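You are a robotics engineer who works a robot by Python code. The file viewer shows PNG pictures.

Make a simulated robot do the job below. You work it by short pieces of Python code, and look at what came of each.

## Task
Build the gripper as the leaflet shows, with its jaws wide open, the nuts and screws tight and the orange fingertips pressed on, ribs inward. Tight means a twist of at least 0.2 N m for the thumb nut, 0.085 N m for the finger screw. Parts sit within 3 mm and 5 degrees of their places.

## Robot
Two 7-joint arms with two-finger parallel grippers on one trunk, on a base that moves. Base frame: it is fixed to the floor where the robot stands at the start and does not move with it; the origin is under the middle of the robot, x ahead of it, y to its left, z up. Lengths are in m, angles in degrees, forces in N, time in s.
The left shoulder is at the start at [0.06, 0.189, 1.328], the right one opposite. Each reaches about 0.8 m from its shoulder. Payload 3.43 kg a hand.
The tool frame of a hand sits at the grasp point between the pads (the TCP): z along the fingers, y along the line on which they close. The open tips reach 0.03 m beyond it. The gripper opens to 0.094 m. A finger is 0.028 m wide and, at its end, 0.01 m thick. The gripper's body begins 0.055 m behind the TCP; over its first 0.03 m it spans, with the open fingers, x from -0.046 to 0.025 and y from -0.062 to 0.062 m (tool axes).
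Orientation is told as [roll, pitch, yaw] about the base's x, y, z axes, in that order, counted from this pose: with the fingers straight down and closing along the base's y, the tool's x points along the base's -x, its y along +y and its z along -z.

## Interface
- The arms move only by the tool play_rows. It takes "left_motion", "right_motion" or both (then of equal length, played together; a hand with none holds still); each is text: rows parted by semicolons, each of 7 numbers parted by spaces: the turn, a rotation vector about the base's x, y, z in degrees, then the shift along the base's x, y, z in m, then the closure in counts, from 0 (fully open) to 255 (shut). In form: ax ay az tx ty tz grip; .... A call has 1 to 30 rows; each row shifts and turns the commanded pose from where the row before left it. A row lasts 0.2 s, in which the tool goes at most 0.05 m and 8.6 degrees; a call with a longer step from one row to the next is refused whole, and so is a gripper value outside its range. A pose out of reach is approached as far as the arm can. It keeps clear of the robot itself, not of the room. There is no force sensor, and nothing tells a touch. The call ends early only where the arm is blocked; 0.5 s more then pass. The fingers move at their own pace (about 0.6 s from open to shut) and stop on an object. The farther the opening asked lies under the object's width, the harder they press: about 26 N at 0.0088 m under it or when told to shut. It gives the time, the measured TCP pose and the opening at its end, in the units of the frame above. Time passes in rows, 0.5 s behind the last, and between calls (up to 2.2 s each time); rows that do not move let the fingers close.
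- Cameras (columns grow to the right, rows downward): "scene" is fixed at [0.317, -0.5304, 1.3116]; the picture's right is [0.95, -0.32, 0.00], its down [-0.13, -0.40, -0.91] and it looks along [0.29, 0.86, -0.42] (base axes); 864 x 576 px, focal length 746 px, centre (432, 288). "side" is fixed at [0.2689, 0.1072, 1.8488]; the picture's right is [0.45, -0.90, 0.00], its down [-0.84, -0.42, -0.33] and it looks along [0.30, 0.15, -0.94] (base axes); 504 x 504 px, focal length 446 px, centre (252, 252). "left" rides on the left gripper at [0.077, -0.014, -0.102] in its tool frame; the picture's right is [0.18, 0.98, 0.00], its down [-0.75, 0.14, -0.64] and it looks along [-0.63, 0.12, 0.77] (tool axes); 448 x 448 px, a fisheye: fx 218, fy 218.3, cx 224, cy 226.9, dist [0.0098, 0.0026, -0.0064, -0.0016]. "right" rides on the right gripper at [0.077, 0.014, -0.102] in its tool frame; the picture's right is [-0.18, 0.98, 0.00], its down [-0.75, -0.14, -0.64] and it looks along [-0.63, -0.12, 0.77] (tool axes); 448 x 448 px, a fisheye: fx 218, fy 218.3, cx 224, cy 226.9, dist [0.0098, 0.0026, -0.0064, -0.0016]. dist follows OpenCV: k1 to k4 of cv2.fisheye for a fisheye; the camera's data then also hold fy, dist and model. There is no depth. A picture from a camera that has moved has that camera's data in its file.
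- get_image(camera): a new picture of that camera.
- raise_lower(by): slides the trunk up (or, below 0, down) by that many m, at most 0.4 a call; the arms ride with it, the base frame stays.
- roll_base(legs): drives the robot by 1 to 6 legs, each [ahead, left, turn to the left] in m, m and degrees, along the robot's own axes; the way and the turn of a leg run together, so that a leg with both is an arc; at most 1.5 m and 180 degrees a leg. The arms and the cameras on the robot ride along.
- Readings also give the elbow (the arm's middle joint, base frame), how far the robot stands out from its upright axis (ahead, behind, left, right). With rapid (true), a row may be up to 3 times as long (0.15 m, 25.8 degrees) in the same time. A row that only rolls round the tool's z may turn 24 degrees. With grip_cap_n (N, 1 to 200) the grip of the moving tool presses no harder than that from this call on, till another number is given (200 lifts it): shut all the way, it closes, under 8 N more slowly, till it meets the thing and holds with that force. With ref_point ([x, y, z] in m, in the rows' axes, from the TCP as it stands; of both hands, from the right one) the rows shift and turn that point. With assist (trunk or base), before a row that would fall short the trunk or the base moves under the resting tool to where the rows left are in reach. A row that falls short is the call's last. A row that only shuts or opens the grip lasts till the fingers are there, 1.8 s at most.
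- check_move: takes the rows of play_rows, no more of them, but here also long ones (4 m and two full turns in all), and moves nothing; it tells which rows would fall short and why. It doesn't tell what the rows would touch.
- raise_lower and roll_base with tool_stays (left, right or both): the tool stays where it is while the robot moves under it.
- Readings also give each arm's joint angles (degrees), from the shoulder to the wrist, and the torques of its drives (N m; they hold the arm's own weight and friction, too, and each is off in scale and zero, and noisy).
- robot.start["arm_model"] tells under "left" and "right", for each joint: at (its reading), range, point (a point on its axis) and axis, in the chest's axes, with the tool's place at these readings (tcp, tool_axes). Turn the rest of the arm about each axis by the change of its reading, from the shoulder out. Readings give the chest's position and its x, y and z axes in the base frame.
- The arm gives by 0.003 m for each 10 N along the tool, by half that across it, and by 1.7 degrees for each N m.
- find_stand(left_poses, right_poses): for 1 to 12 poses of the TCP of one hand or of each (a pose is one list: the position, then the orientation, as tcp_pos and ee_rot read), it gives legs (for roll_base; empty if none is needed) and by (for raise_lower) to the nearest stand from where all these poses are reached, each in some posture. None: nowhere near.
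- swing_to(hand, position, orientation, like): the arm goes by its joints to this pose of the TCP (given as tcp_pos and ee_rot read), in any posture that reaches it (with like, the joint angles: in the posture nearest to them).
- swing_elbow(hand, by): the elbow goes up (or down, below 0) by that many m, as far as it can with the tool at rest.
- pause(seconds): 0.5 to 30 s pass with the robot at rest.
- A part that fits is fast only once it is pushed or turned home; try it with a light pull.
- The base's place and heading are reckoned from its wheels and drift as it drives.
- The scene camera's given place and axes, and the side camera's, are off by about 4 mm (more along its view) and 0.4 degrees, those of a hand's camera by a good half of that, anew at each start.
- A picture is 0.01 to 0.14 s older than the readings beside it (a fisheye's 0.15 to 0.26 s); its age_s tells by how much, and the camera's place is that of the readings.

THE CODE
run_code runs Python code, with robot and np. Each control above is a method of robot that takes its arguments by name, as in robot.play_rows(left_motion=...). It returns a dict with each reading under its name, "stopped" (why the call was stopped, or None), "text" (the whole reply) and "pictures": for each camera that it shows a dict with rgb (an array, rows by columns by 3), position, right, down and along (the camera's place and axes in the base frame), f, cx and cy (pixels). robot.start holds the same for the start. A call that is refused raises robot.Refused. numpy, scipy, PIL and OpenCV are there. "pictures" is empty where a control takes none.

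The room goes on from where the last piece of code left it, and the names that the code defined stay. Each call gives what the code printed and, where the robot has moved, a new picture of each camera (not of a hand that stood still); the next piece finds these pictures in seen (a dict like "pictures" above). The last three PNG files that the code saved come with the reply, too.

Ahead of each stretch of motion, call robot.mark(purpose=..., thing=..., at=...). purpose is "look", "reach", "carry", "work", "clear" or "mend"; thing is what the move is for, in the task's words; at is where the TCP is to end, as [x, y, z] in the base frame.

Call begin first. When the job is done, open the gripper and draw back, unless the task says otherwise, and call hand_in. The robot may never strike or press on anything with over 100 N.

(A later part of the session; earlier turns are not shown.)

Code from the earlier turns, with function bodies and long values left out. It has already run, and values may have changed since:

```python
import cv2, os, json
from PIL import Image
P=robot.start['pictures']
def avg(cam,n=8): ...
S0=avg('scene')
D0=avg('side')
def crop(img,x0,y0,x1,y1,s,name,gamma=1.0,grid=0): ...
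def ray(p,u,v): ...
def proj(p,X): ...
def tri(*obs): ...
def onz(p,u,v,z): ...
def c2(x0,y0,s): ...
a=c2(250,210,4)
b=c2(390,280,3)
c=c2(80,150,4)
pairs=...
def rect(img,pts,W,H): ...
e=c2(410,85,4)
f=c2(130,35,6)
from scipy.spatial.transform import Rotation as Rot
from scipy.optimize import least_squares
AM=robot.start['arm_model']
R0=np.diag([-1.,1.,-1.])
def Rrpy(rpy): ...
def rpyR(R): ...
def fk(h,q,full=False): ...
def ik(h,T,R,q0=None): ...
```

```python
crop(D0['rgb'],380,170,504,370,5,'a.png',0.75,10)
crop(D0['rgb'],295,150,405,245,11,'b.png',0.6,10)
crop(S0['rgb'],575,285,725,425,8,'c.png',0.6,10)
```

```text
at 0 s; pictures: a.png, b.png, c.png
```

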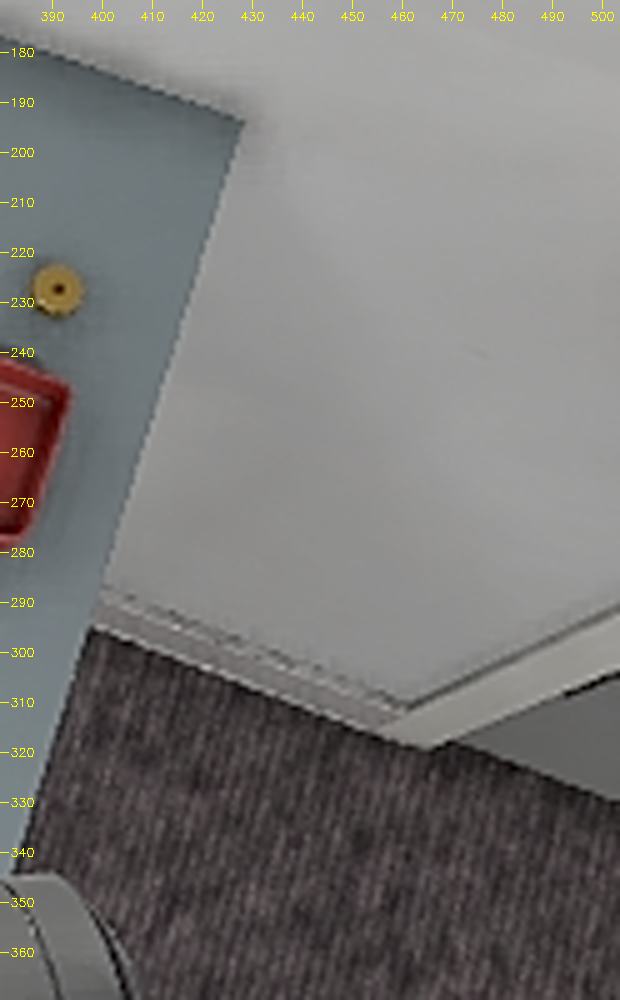

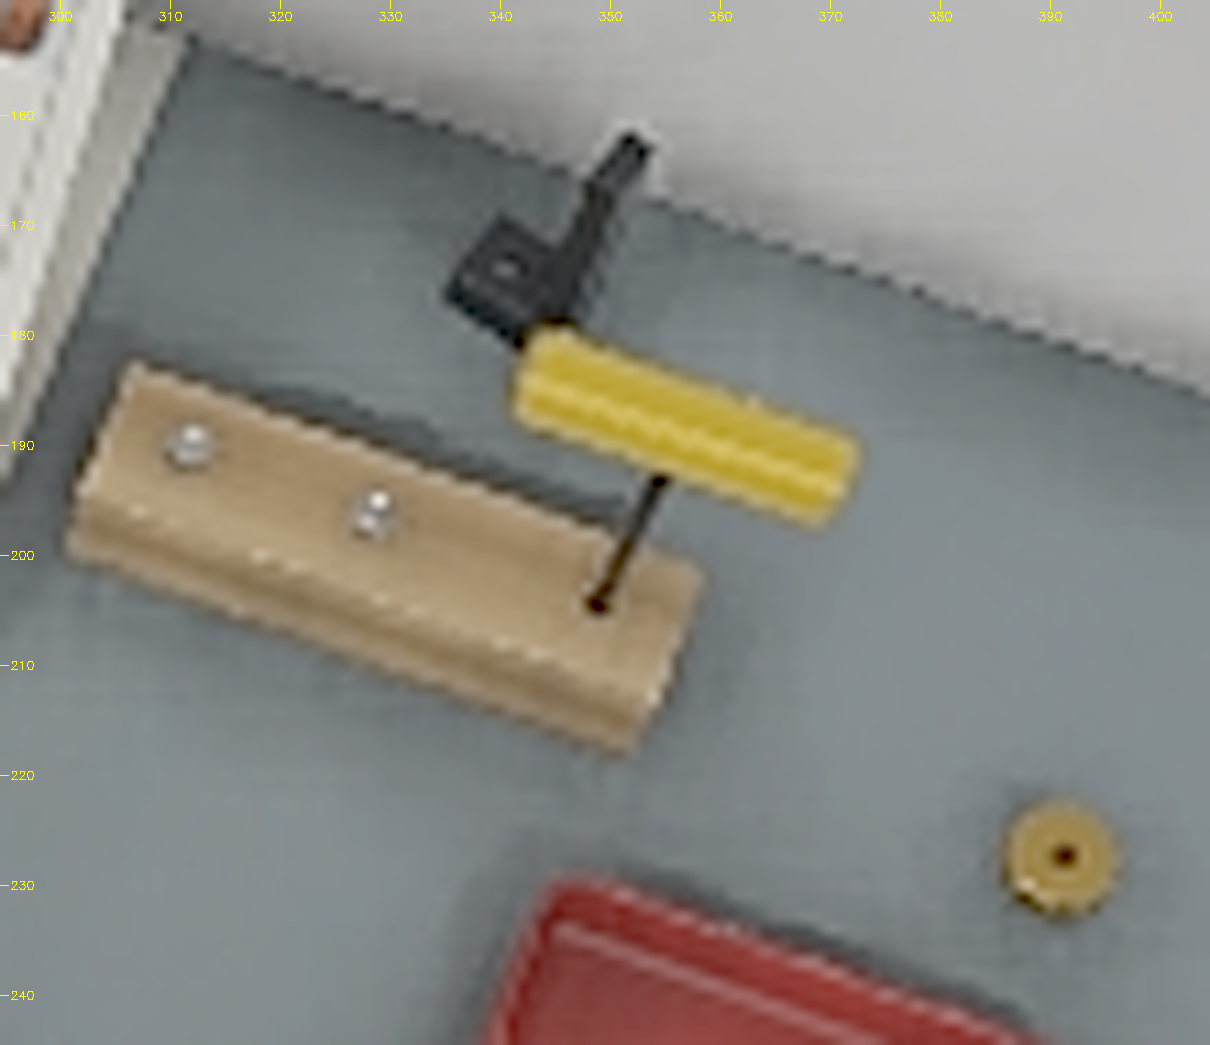

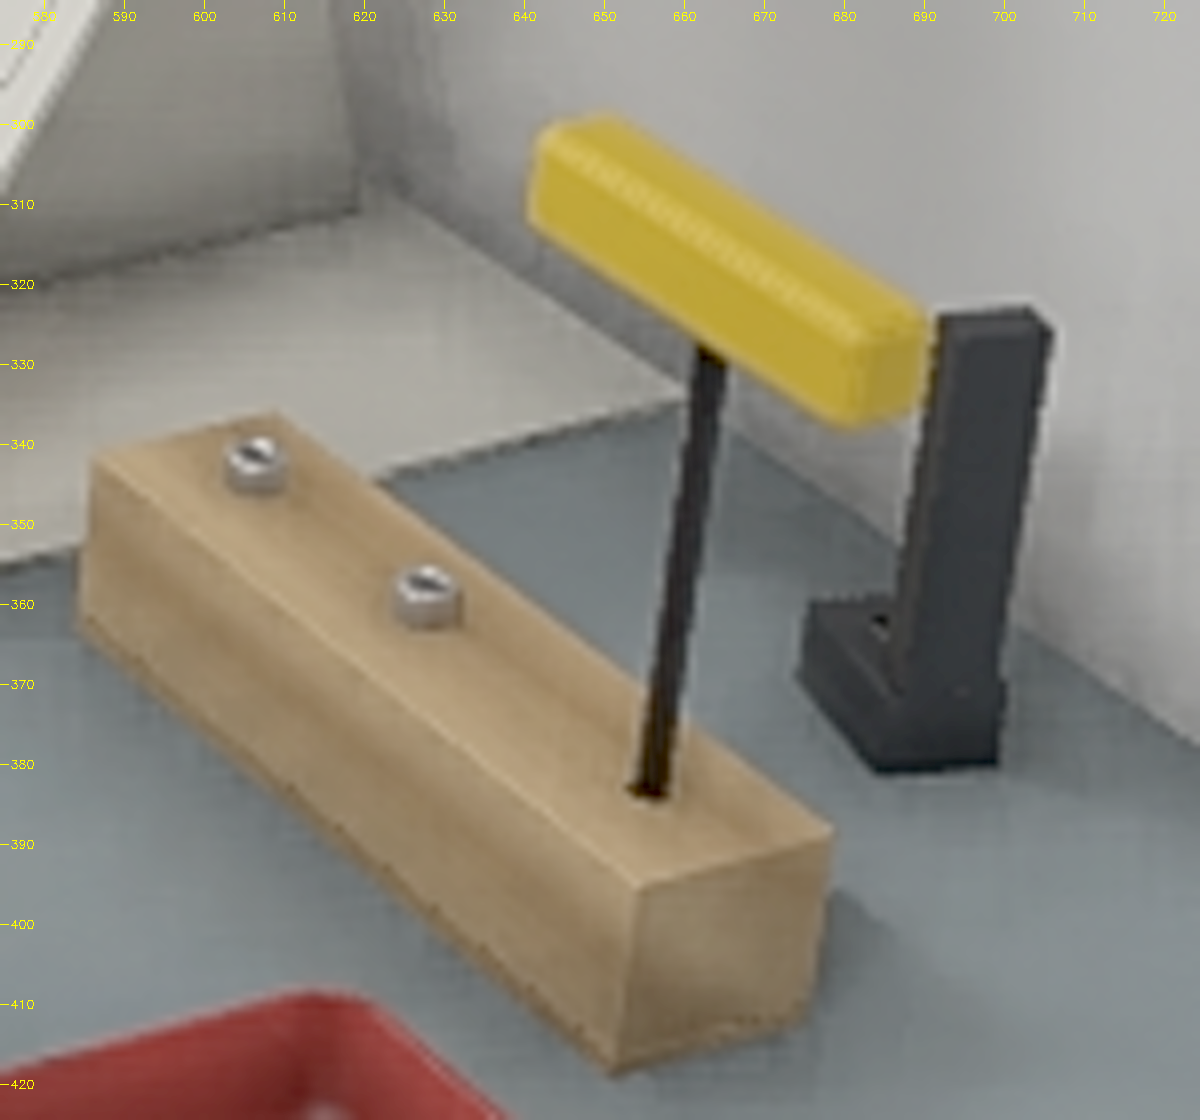

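```python
g=c2(380,170,5); hh=c2(295,150,11); i_=c2(575,285,8)
print('floor/baseboard',onz(D0,*g(92,628),0),onz(D0,*g(385,735),0))
print('door bottom',onz(D0,*g(455,742),0),onz(D0,*g(618,803),0))
print('table corner',tri((D0,*g(245,122)),(S0,861,475)))
pr={'finger top':(i_(992,320),hh(620,165)),'finger hole':(i_(890,625),hh(508,266)),'foot c1':(i_(810,602),hh(447,288)),
'handle bot':(i_(712,345),hh(660,478)),'handle e1':(i_(575,125),hh(550,355)),'handle e2':(i_(892,325),hh(832,455)),
'blk1':(i_(92,460),hh(80,495)),'blk2':(i_(275,412),hh(130,362)),'blk3':(i_(835,828),hh(705,570)),'blk4':(i_(640,890),hh(650,710)),'blk4b':(i_(612,1078),hh(630,756)),
'leaf tr':(e(1002,288),f(1143,405)),'leaf tl':(e(362,52),f(82,62)),'fingerL top':(a(132,117),c(64,338))}
for k,(s_,d_) in pr.items(): print(k,*tri((S0,*s_),(D0,*d_)))
crop(D0['rgb'],85,180,225,300,9,'a.png',0.6,10)
crop(S0['rgb'],265,230,365,365,9,'b.png',0.6,10)
crop(S0['rgb'],355,240,465,370,9,'c.png',0.6,10)
```

```text
floor/baseboard [ 0.9556 -0.2446  0.    ] [ 0.978  -0.4962  0.    ]
door bottom [ 0.9984 -0.5504  0.    ] [ 1.0092 -0.6866  0.    ]
table corner (array([ 0.9536, -0.0705,  0.7946]), [[-0.09, 0.05], [0.25, -0.09]])
finger top [0.8901 0.1425 0.8801] [[-0.05, 0.0], [0.02, -0.03]]
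finger hole [0.8938 0.1583 0.8158] [[0.03, -0.03], [-0.01, 0.0]]
foot c1 [0.8839 0.1685 0.8155] [[-1.23, 0.45], [0.45, -0.48]]
handle bot [0.8073 0.1043 0.9081] [[-1.64, 0.63], [0.6, -0.62]]
handle e1 [0.8072 0.1372 0.9297] [[1.53, -0.67], [-0.58, 0.6]]
handle e2 [0.816  0.0748 0.9256] [[0.19, -0.1], [-0.08, 0.06]]
blk1 [0.7839 0.2231 0.8319] [[0.73, -0.31], [-0.26, 0.3]]
blk2 [0.8201 0.2267 0.8327] [[0.65, -0.28], [-0.23, 0.27]]
blk3 [0.8303 0.0868 0.8335] [[0.17, -0.08], [-0.06, 0.05]]
blk4 [0.7945 0.0845 0.831 ] [[-0.73, 0.25], [0.25, -0.28]]
blk4b [0.7962 0.0841 0.7988] [[0.76, -0.3], [-0.25, 0.26]]
leaf tr [0.8809 0.2514 1.0659] [[0.46, -0.26], [-0.21, 0.22]]
leaf tl [0.8415 0.6633 1.0688] [[1.5, -0.74], [-0.72, 1.06]]
fingerL top [0.4483 0.6079 0.8781] [[2.54, -0.68], [-0.91, 1.53]]
at 0 s; pictures: a.png, b.png, c.png
```

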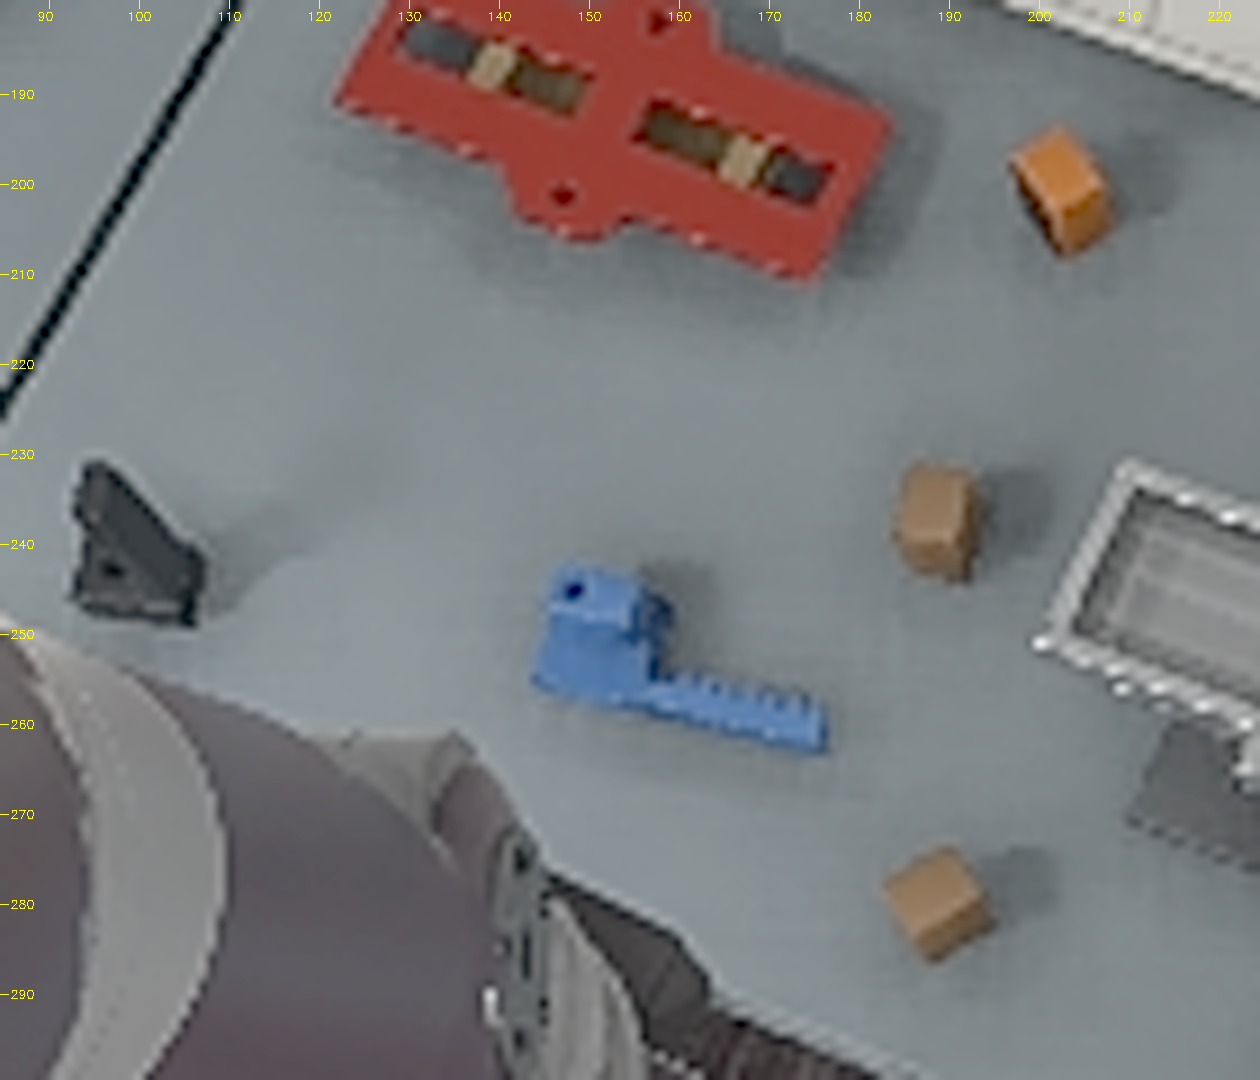

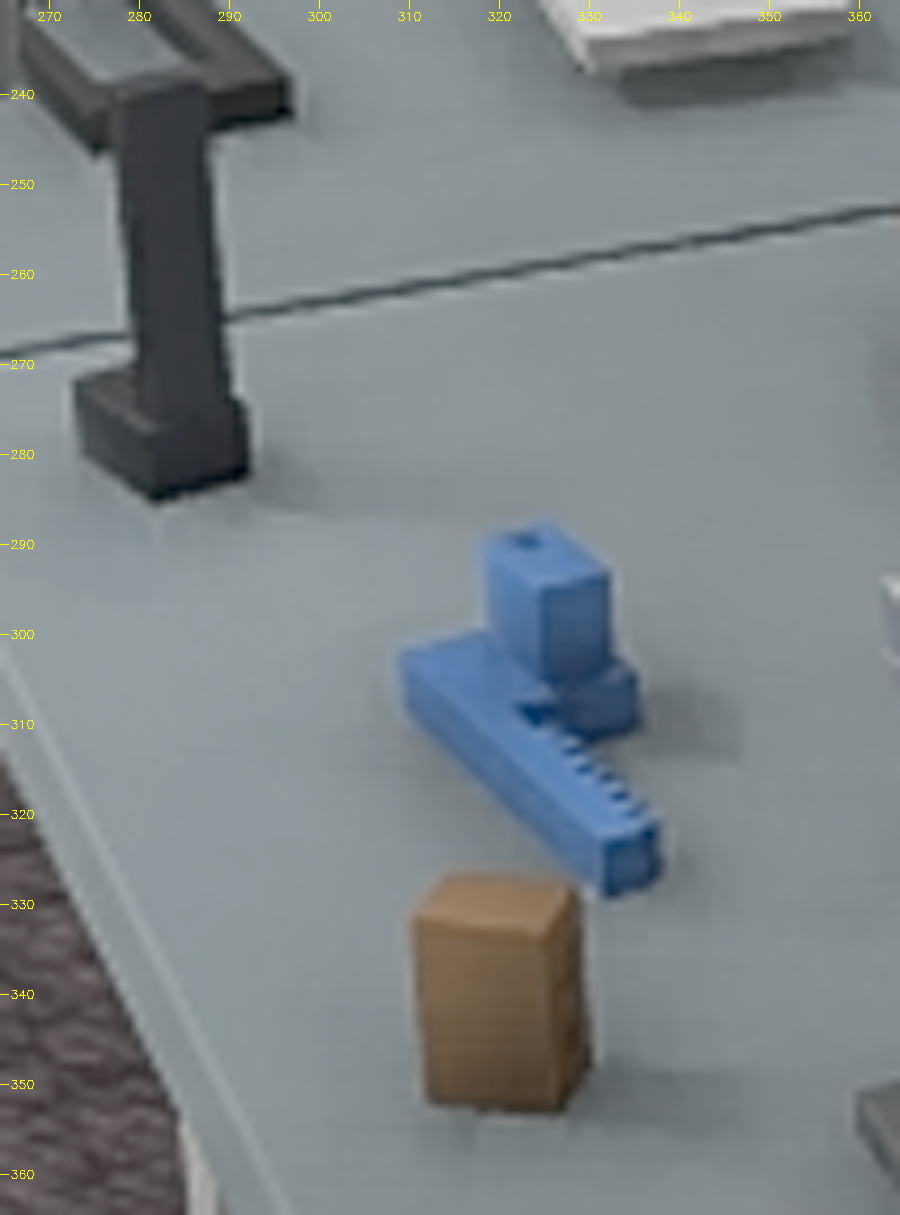

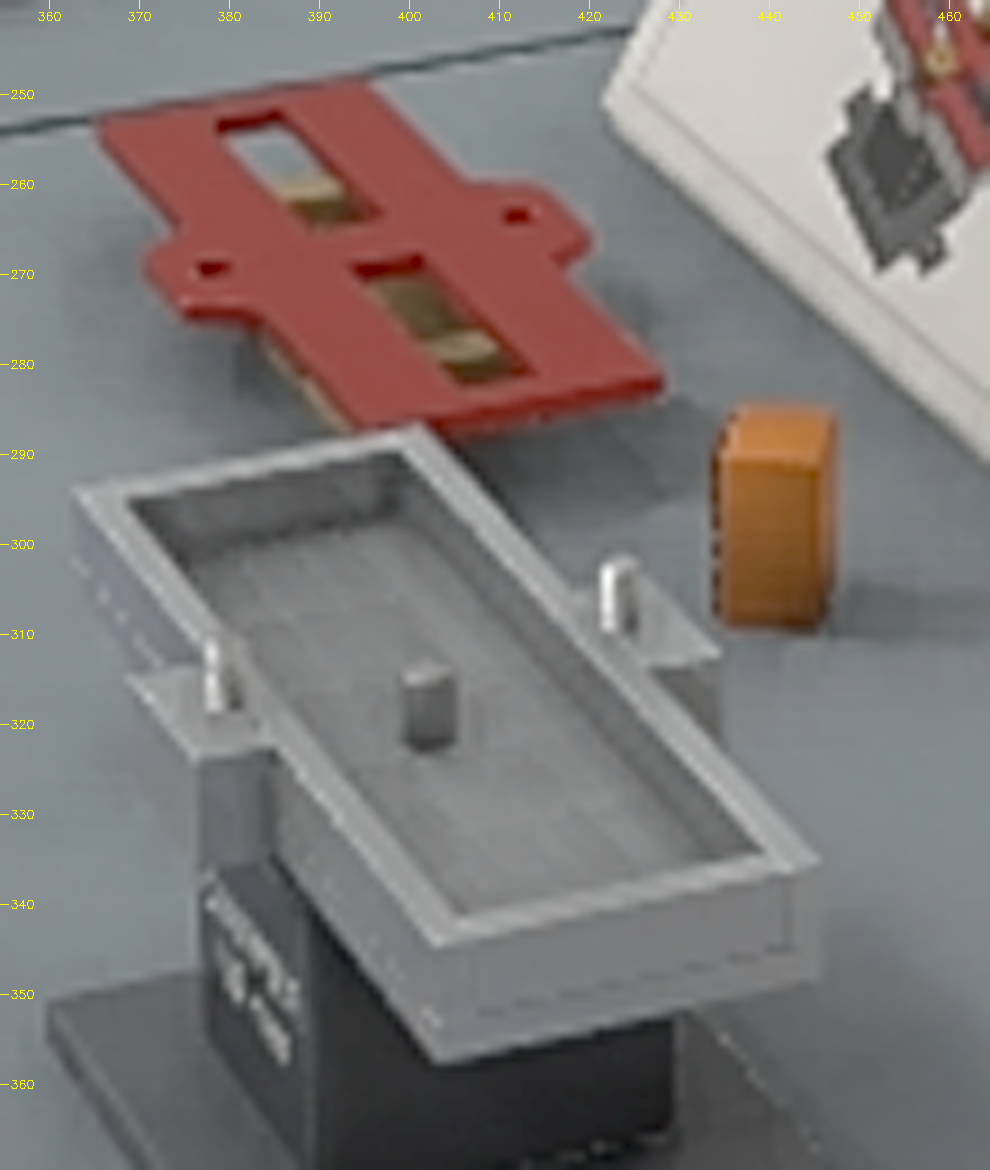

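```python
import pickle,time
SH={}
def keep(name,cam,n=4):
    ims=[]
    for i in range(n):
        r=robot.get_image(camera=cam); p=r['pictures'][cam]; ims.append(p['rgb'].astype(np.float32))
    p=dict(p); p['f32']=np.mean(ims,0); p['rgb']=np.clip(p['f32']+.5,0,255).astype(np.uint8); p['cam']=cam
    p['read']={k:v for k,v in r.items() if k not in('pictures','text')}
    SH[name]=p; return p
keep('S0','scene',8); keep('D0','side',8); keep('R0','right'); keep('L0','left')
print(SH['R0']['read'])
robot.mark(purpose='reach',thing='the bench with the gripper parts',at=[0.56,0.35,1.03])
r=robot.roll_base(legs=[[0.246,0.246,12.3]]); print(r['text'])
keep('R1','right'); keep('L1','left'); keep('S1','scene'); keep('D1','side')
```

```text
{'stopped': None, 'taken': ''}
time: 2.9
left_tcp_pos: [0.4603, 0.6579, 1.09]
left_ee_rot: [0.0, 0.0, 12.3]
left_opening: 0.094
left_joint angles: [28.1, 22.2, 27.2, 118.0, 0.1, 12.7, -28.2]
left_joint torques: [-0.67, -9.32, -6.76, -1.56, -0.2, -0.04, -0.05]
left_elbow: [0.3883, 0.5951, 1.551]
right_tcp_pos: [0.5571, 0.3469, 1.1608]
right_ee_rot: [-0.1, 0.1, 12.3]
right_opening: 0.094
right_joint angles: [-33.8, 19.6, 18.7, 110.8, 0.0, 31.0, 33.8]
right_joint torques: [0.97, -10.37, -6.14, -3.83, -0.01, -0.2, -0.09]
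right_elbow: [0.4374, 0.2241, 1.5846]
trunk travel left (down, up): [-0.9, 0.09]
robot x, y, heading: [0.2133, 0.2651, 12.0]
stands out: [0.405, 0.264, 0.392, 0.278]
chest position: [0.2162, 0.2688, 1.3272]
chest axes: [[0.9771, 0.2129, -0.0016], [-0.2129, 0.9771, -0.0013], [0.0013, 0.0016, 1.0]]
at 3 s; pictures: scene, right, left, side
```

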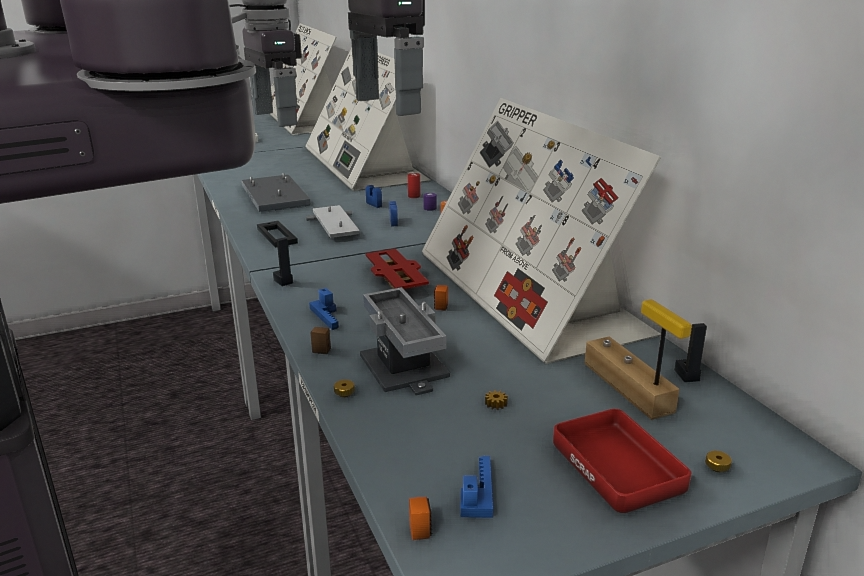

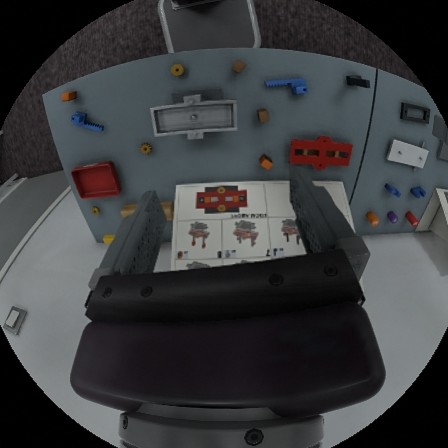

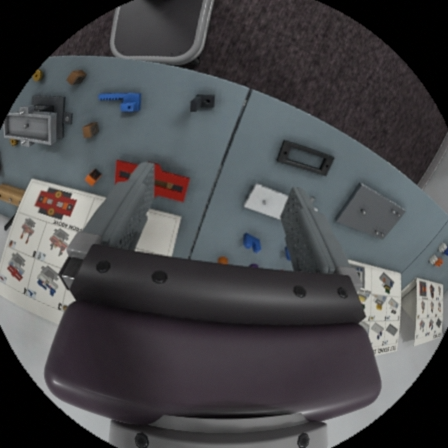

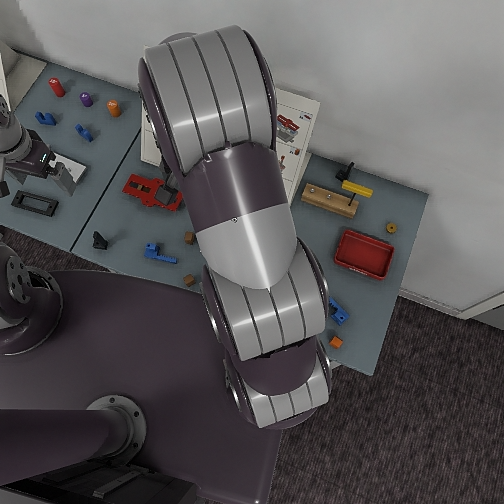

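```python
LAST=r
def camR(p): return np.stack([p['right'],p['down'],p['along']],1)
for nm,rd,h in (('R0',robot.start,'right'),('R1',r,'right'),('L0',robot.start,'left'),('L1',r,'left')):
    p=SH[nm]; R=Rrpy(rd[h+'_ee_rot']); t=np.array(rd[h+'_tcp_pos'])
    print(nm,R.T@(p['position']-t),(R.T@camR(p)).T.ravel())
    T,A=fk(h,rd[h+'_joint angles']); Cx=np.array(rd['chest axes']).T
    print('   fk',Cx@T+rd['chest position'],rpyR(Cx@A),'read',t,rd[h+'_ee_rot'])
    SH[nm]['read']={k:v for k,v in rd.items() if k not in('pictures','text','arm_model')}
print(repr(SH['R1']['position']),repr(SH['R1']['right']), SH['R1']['position'].tolist())
crop(SH['R1']['rgb'],50,40,390,280,4,'a.png',0.7,20)
crop(SH['L1']['rgb'],0,50,260,310,4,'b.png',0.7,20)
```

```text
R0 [ 0.0758  0.0136 -0.1005] [-0.1837  0.983   0.0002 -0.7535 -0.1407 -0.6424 -0.6314 -0.1181  0.7664]
   fk [0.3482 0.0054 1.1615] [-0.0013 -0.0003  0.0072] read [0.3499 0.0056 1.161 ] [-0.1, 0.1, 0.0]
R1 [ 0.077   0.0146 -0.1013] [-0.1829  0.9832  0.0013 -0.7551 -0.1397 -0.6406 -0.6296 -0.118   0.7678]
   fk [0.5545 0.3455 1.1608] [-0.0737  0.106  12.2991] read [0.5571 0.3469 1.1608] [-0.1, 0.1, 12.3]
L0 [ 0.0803 -0.0148 -0.1024] [ 0.1849  0.9828 -0.0016 -0.7528  0.1407 -0.6429 -0.6316  0.1202  0.7659]
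   fk [0.3205 0.329  1.0907] [ 0.0029 -0.0073  0.0002] read [0.3233 0.3294 1.0896] [-0.2, 0.1, -0.1]
L1 [ 0.0784 -0.0146 -0.1026] [ 0.1835  0.9831  0.0021 -0.7548  0.1422 -0.6403 -0.6297  0.1159  0.7681]
   fk [0.4585 0.6558 1.0899] [-0.0803  0.0937 12.2898] read [0.4603 0.6579 1.09  ] [0.0, 0.0, 12.3]
array([0.4789, 0.345 , 1.2622]) array([-0.0308,  0.9996, -0.0033]) [0.4789, 0.345, 1.2622]
at 3 s; pictures: a.png, b.png
```

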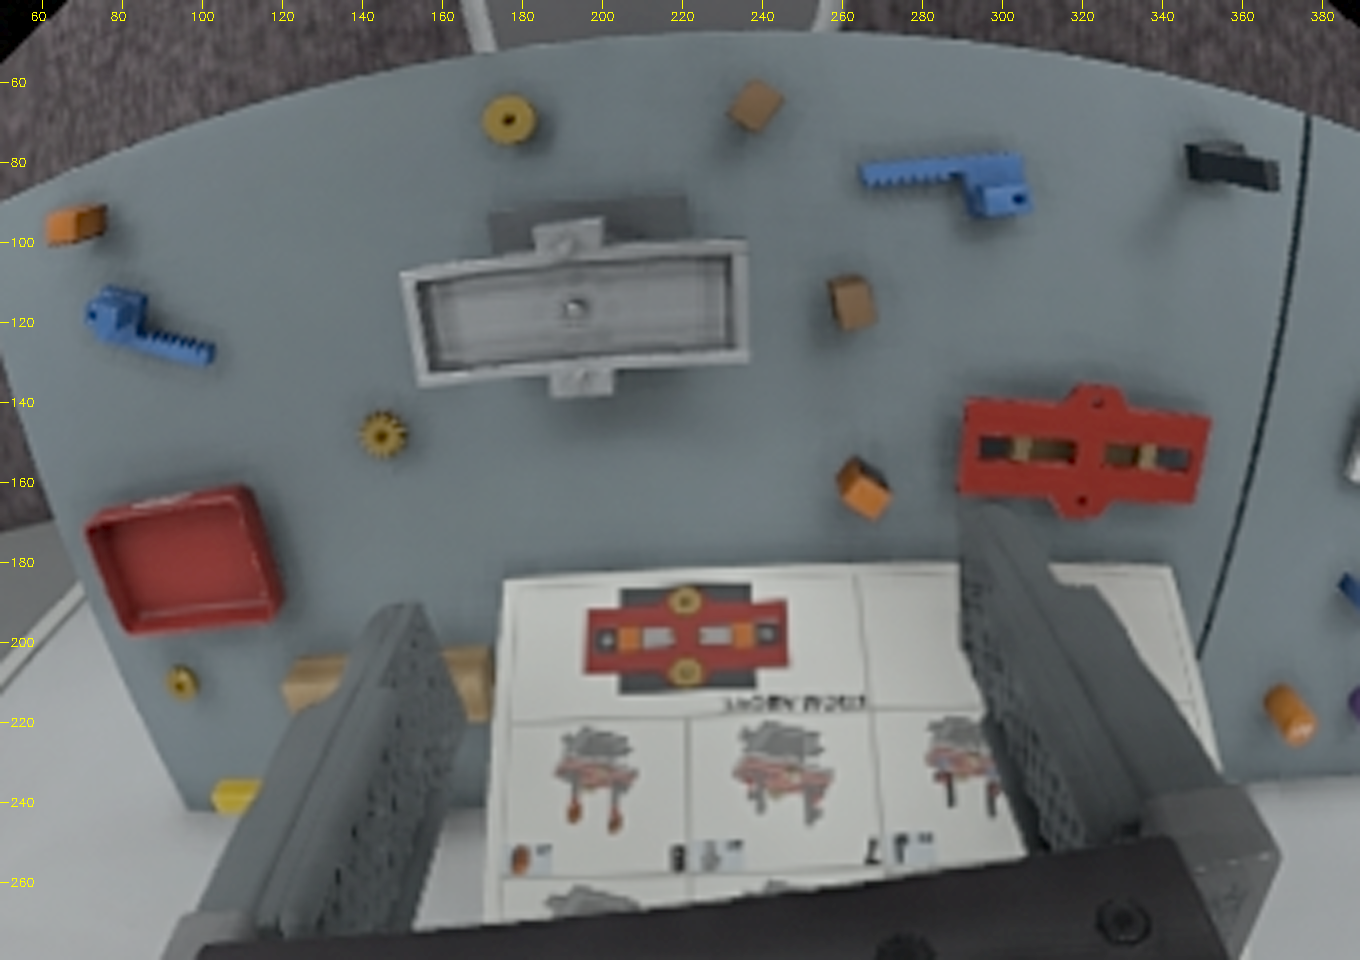

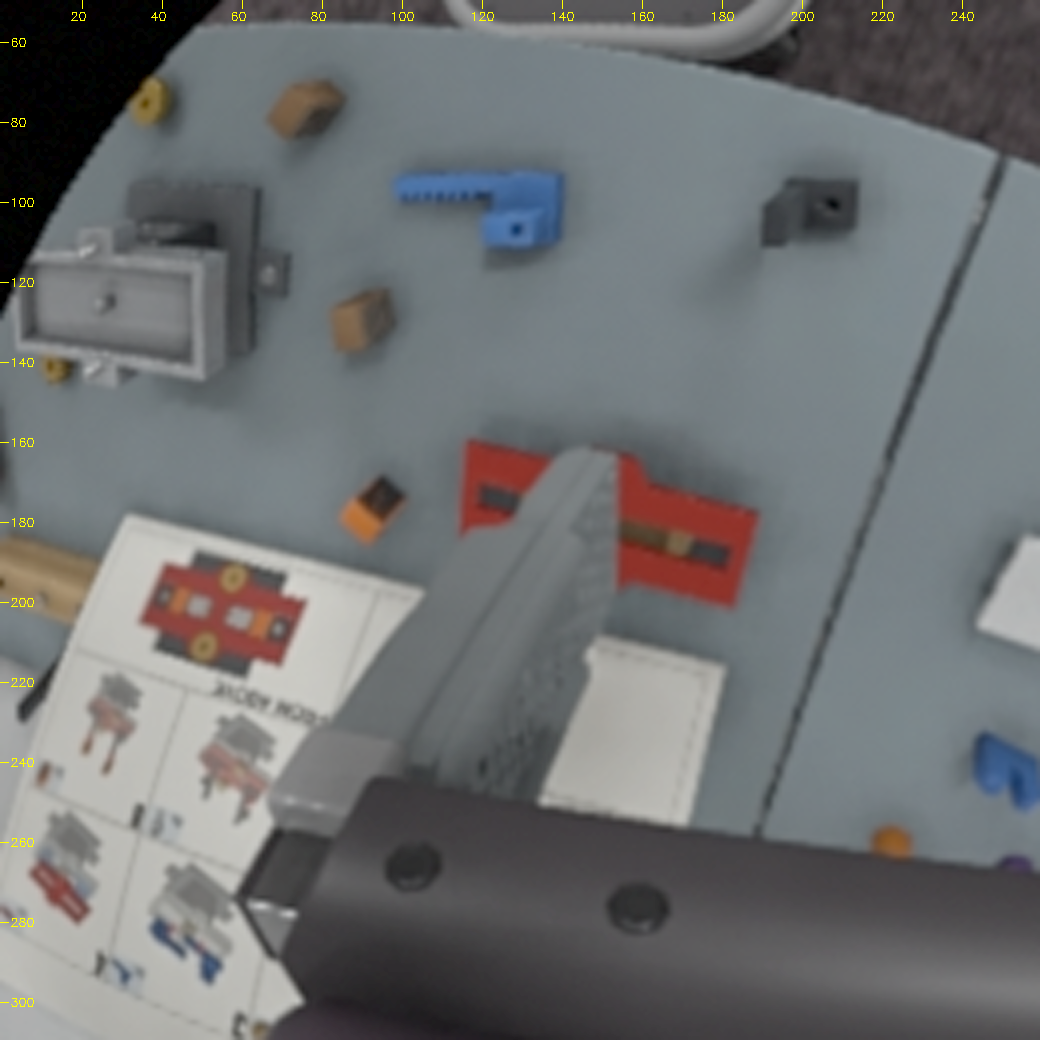

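```python
def keep(name,cam,n=4):
    ims=[]
    for i in range(n):
        r=robot.get_image(camera=cam); p=r['pictures'][cam]; ims.append(p['rgb'].astype(np.float32))
    p=dict(p); p['f32']=np.mean(ims,0); p['rgb']=np.clip(p['f32']+.5,0,255).astype(np.uint8); p['cam']=cam
    p['read']={k:v for k,v in LAST.items() if k not in('pictures','text')}
    try: p['cmd']={h:(CMD[h][0].copy(),CMD[h][1].copy()) for h in CMD}
    except NameError: pass
    SH[name]=p; return p
LAST=robot.raise_lower(by=-0.13); print(LAST['text'])
keep('R2','right'); keep('L2','left'); keep('S2','scene');
crop(SH['R2']['rgb'],100,50,300,200,7,'a.png',0.7,20)
```

```text
time: 5.0
left_tcp_pos: [0.4608, 0.6576, 0.9615]
left_ee_rot: [0.0, 0.0, 12.3]
left_opening: 0.094
left_joint angles: [28.1, 22.4, 27.9, 117.3, 0.1, 12.5, -28.2]
left_joint torques: [-0.75, -8.8, -7.16, -1.99, -0.2, 0.13, -0.05]
left_elbow: [0.3889, 0.5978, 1.4233]
right_tcp_pos: [0.5564, 0.3477, 1.0315]
right_ee_rot: [-0.1, 0.1, 12.3]
right_opening: 0.094
right_joint angles: [-33.8, 20.2, 18.6, 110.7, 0.0, 30.5, 33.8]
right_joint torques: [1.33, -9.71, -6.28, -4.49, 0.03, -0.06, -0.09]
right_elbow: [0.4412, 0.224, 1.4523]
trunk travel left (down, up): [-0.77, 0.22]
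robot x, y, heading: [0.2132, 0.265, 12.0]
stands out: [0.406, 0.264, 0.391, 0.279]
chest position: [0.2157, 0.2693, 1.1999]
chest axes: [[0.9771, 0.2129, -0.0012], [-0.2129, 0.9771, -0.001], [0.0009, 0.0012, 1.0]]
at 5 s; pictures: scene, right, left, side, a.png
```

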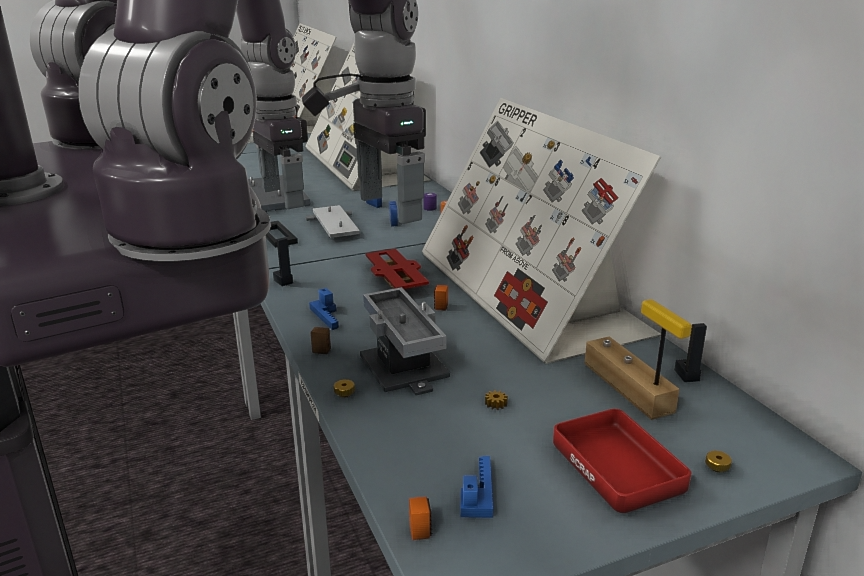

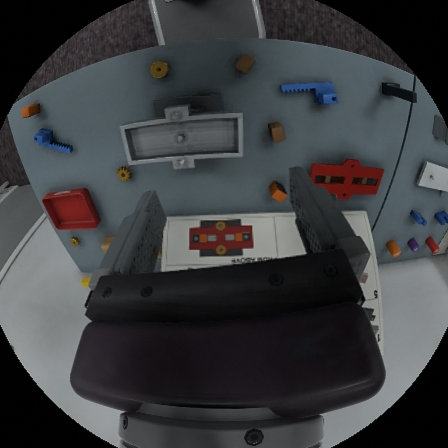

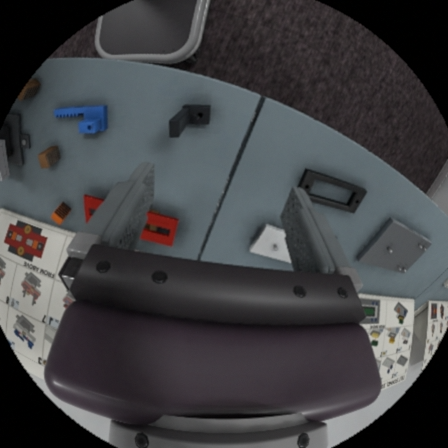

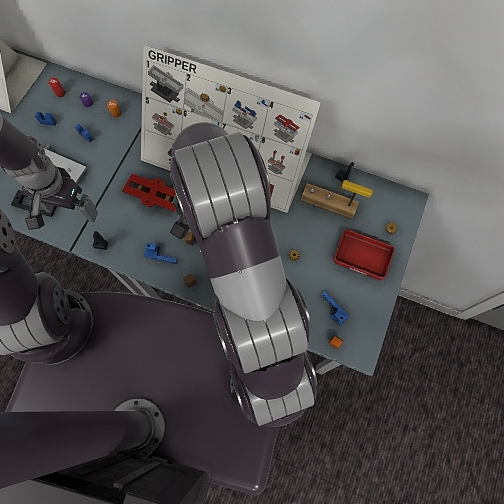

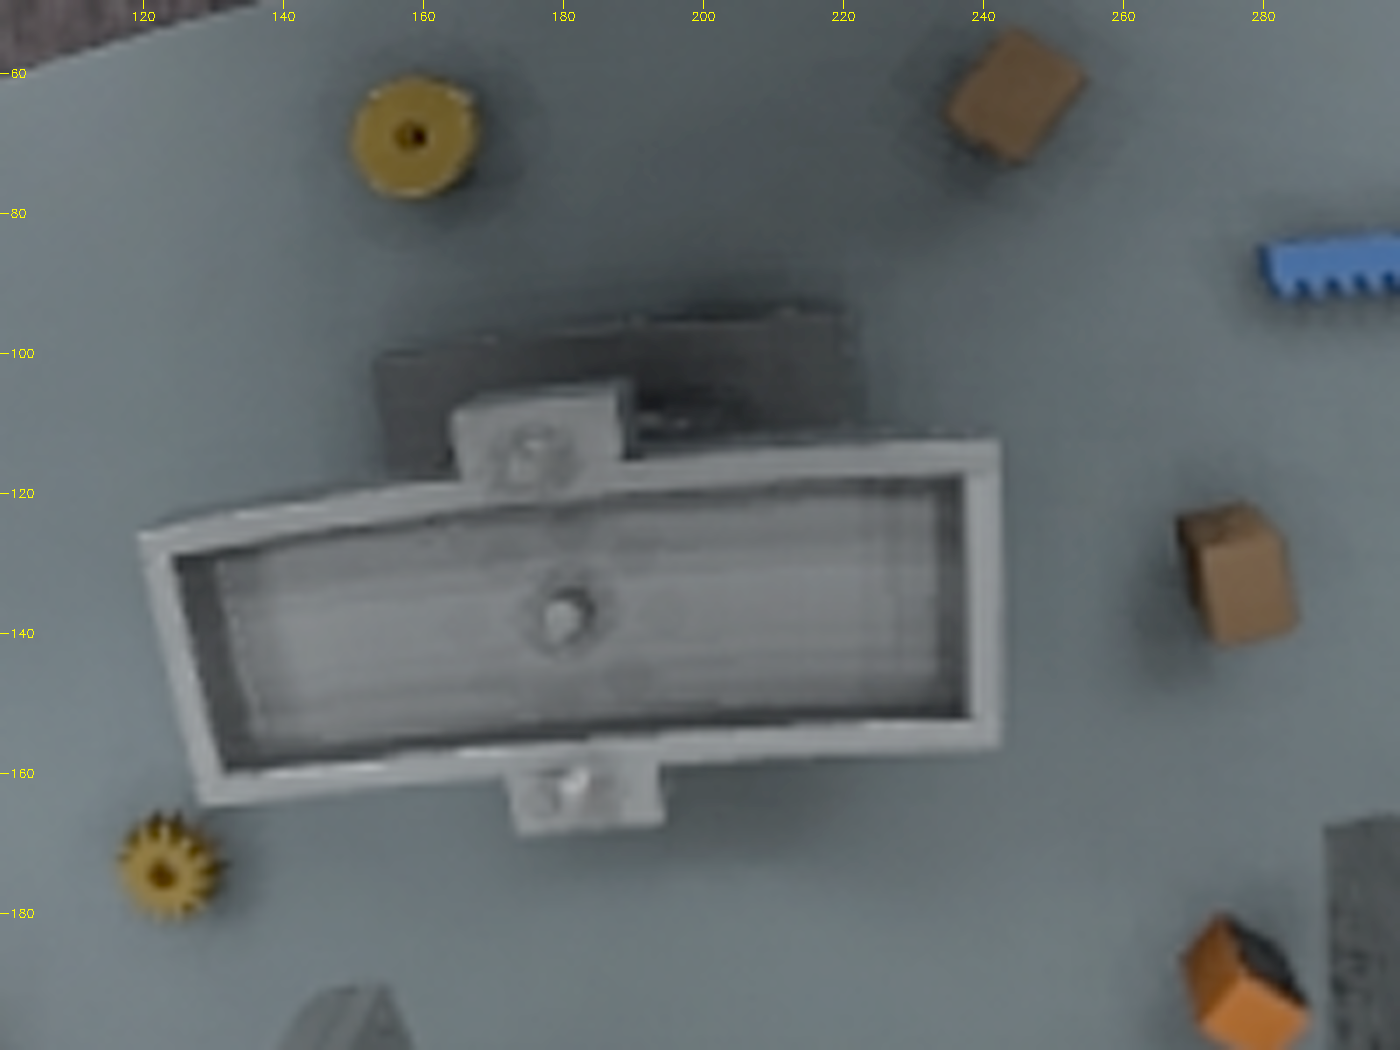

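```python
crop(SH['R2']['rgb'],10,90,130,260,7,'a.png',0.7,20)
crop(SH['R2']['rgb'],260,65,430,225,7,'b.png',0.7,20)
crop(SH['L2']['rgb'],0,70,230,260,6,'c.png',0.7,20)
```

```text
at 5 s; pictures: a.png, b.png, c.png
```

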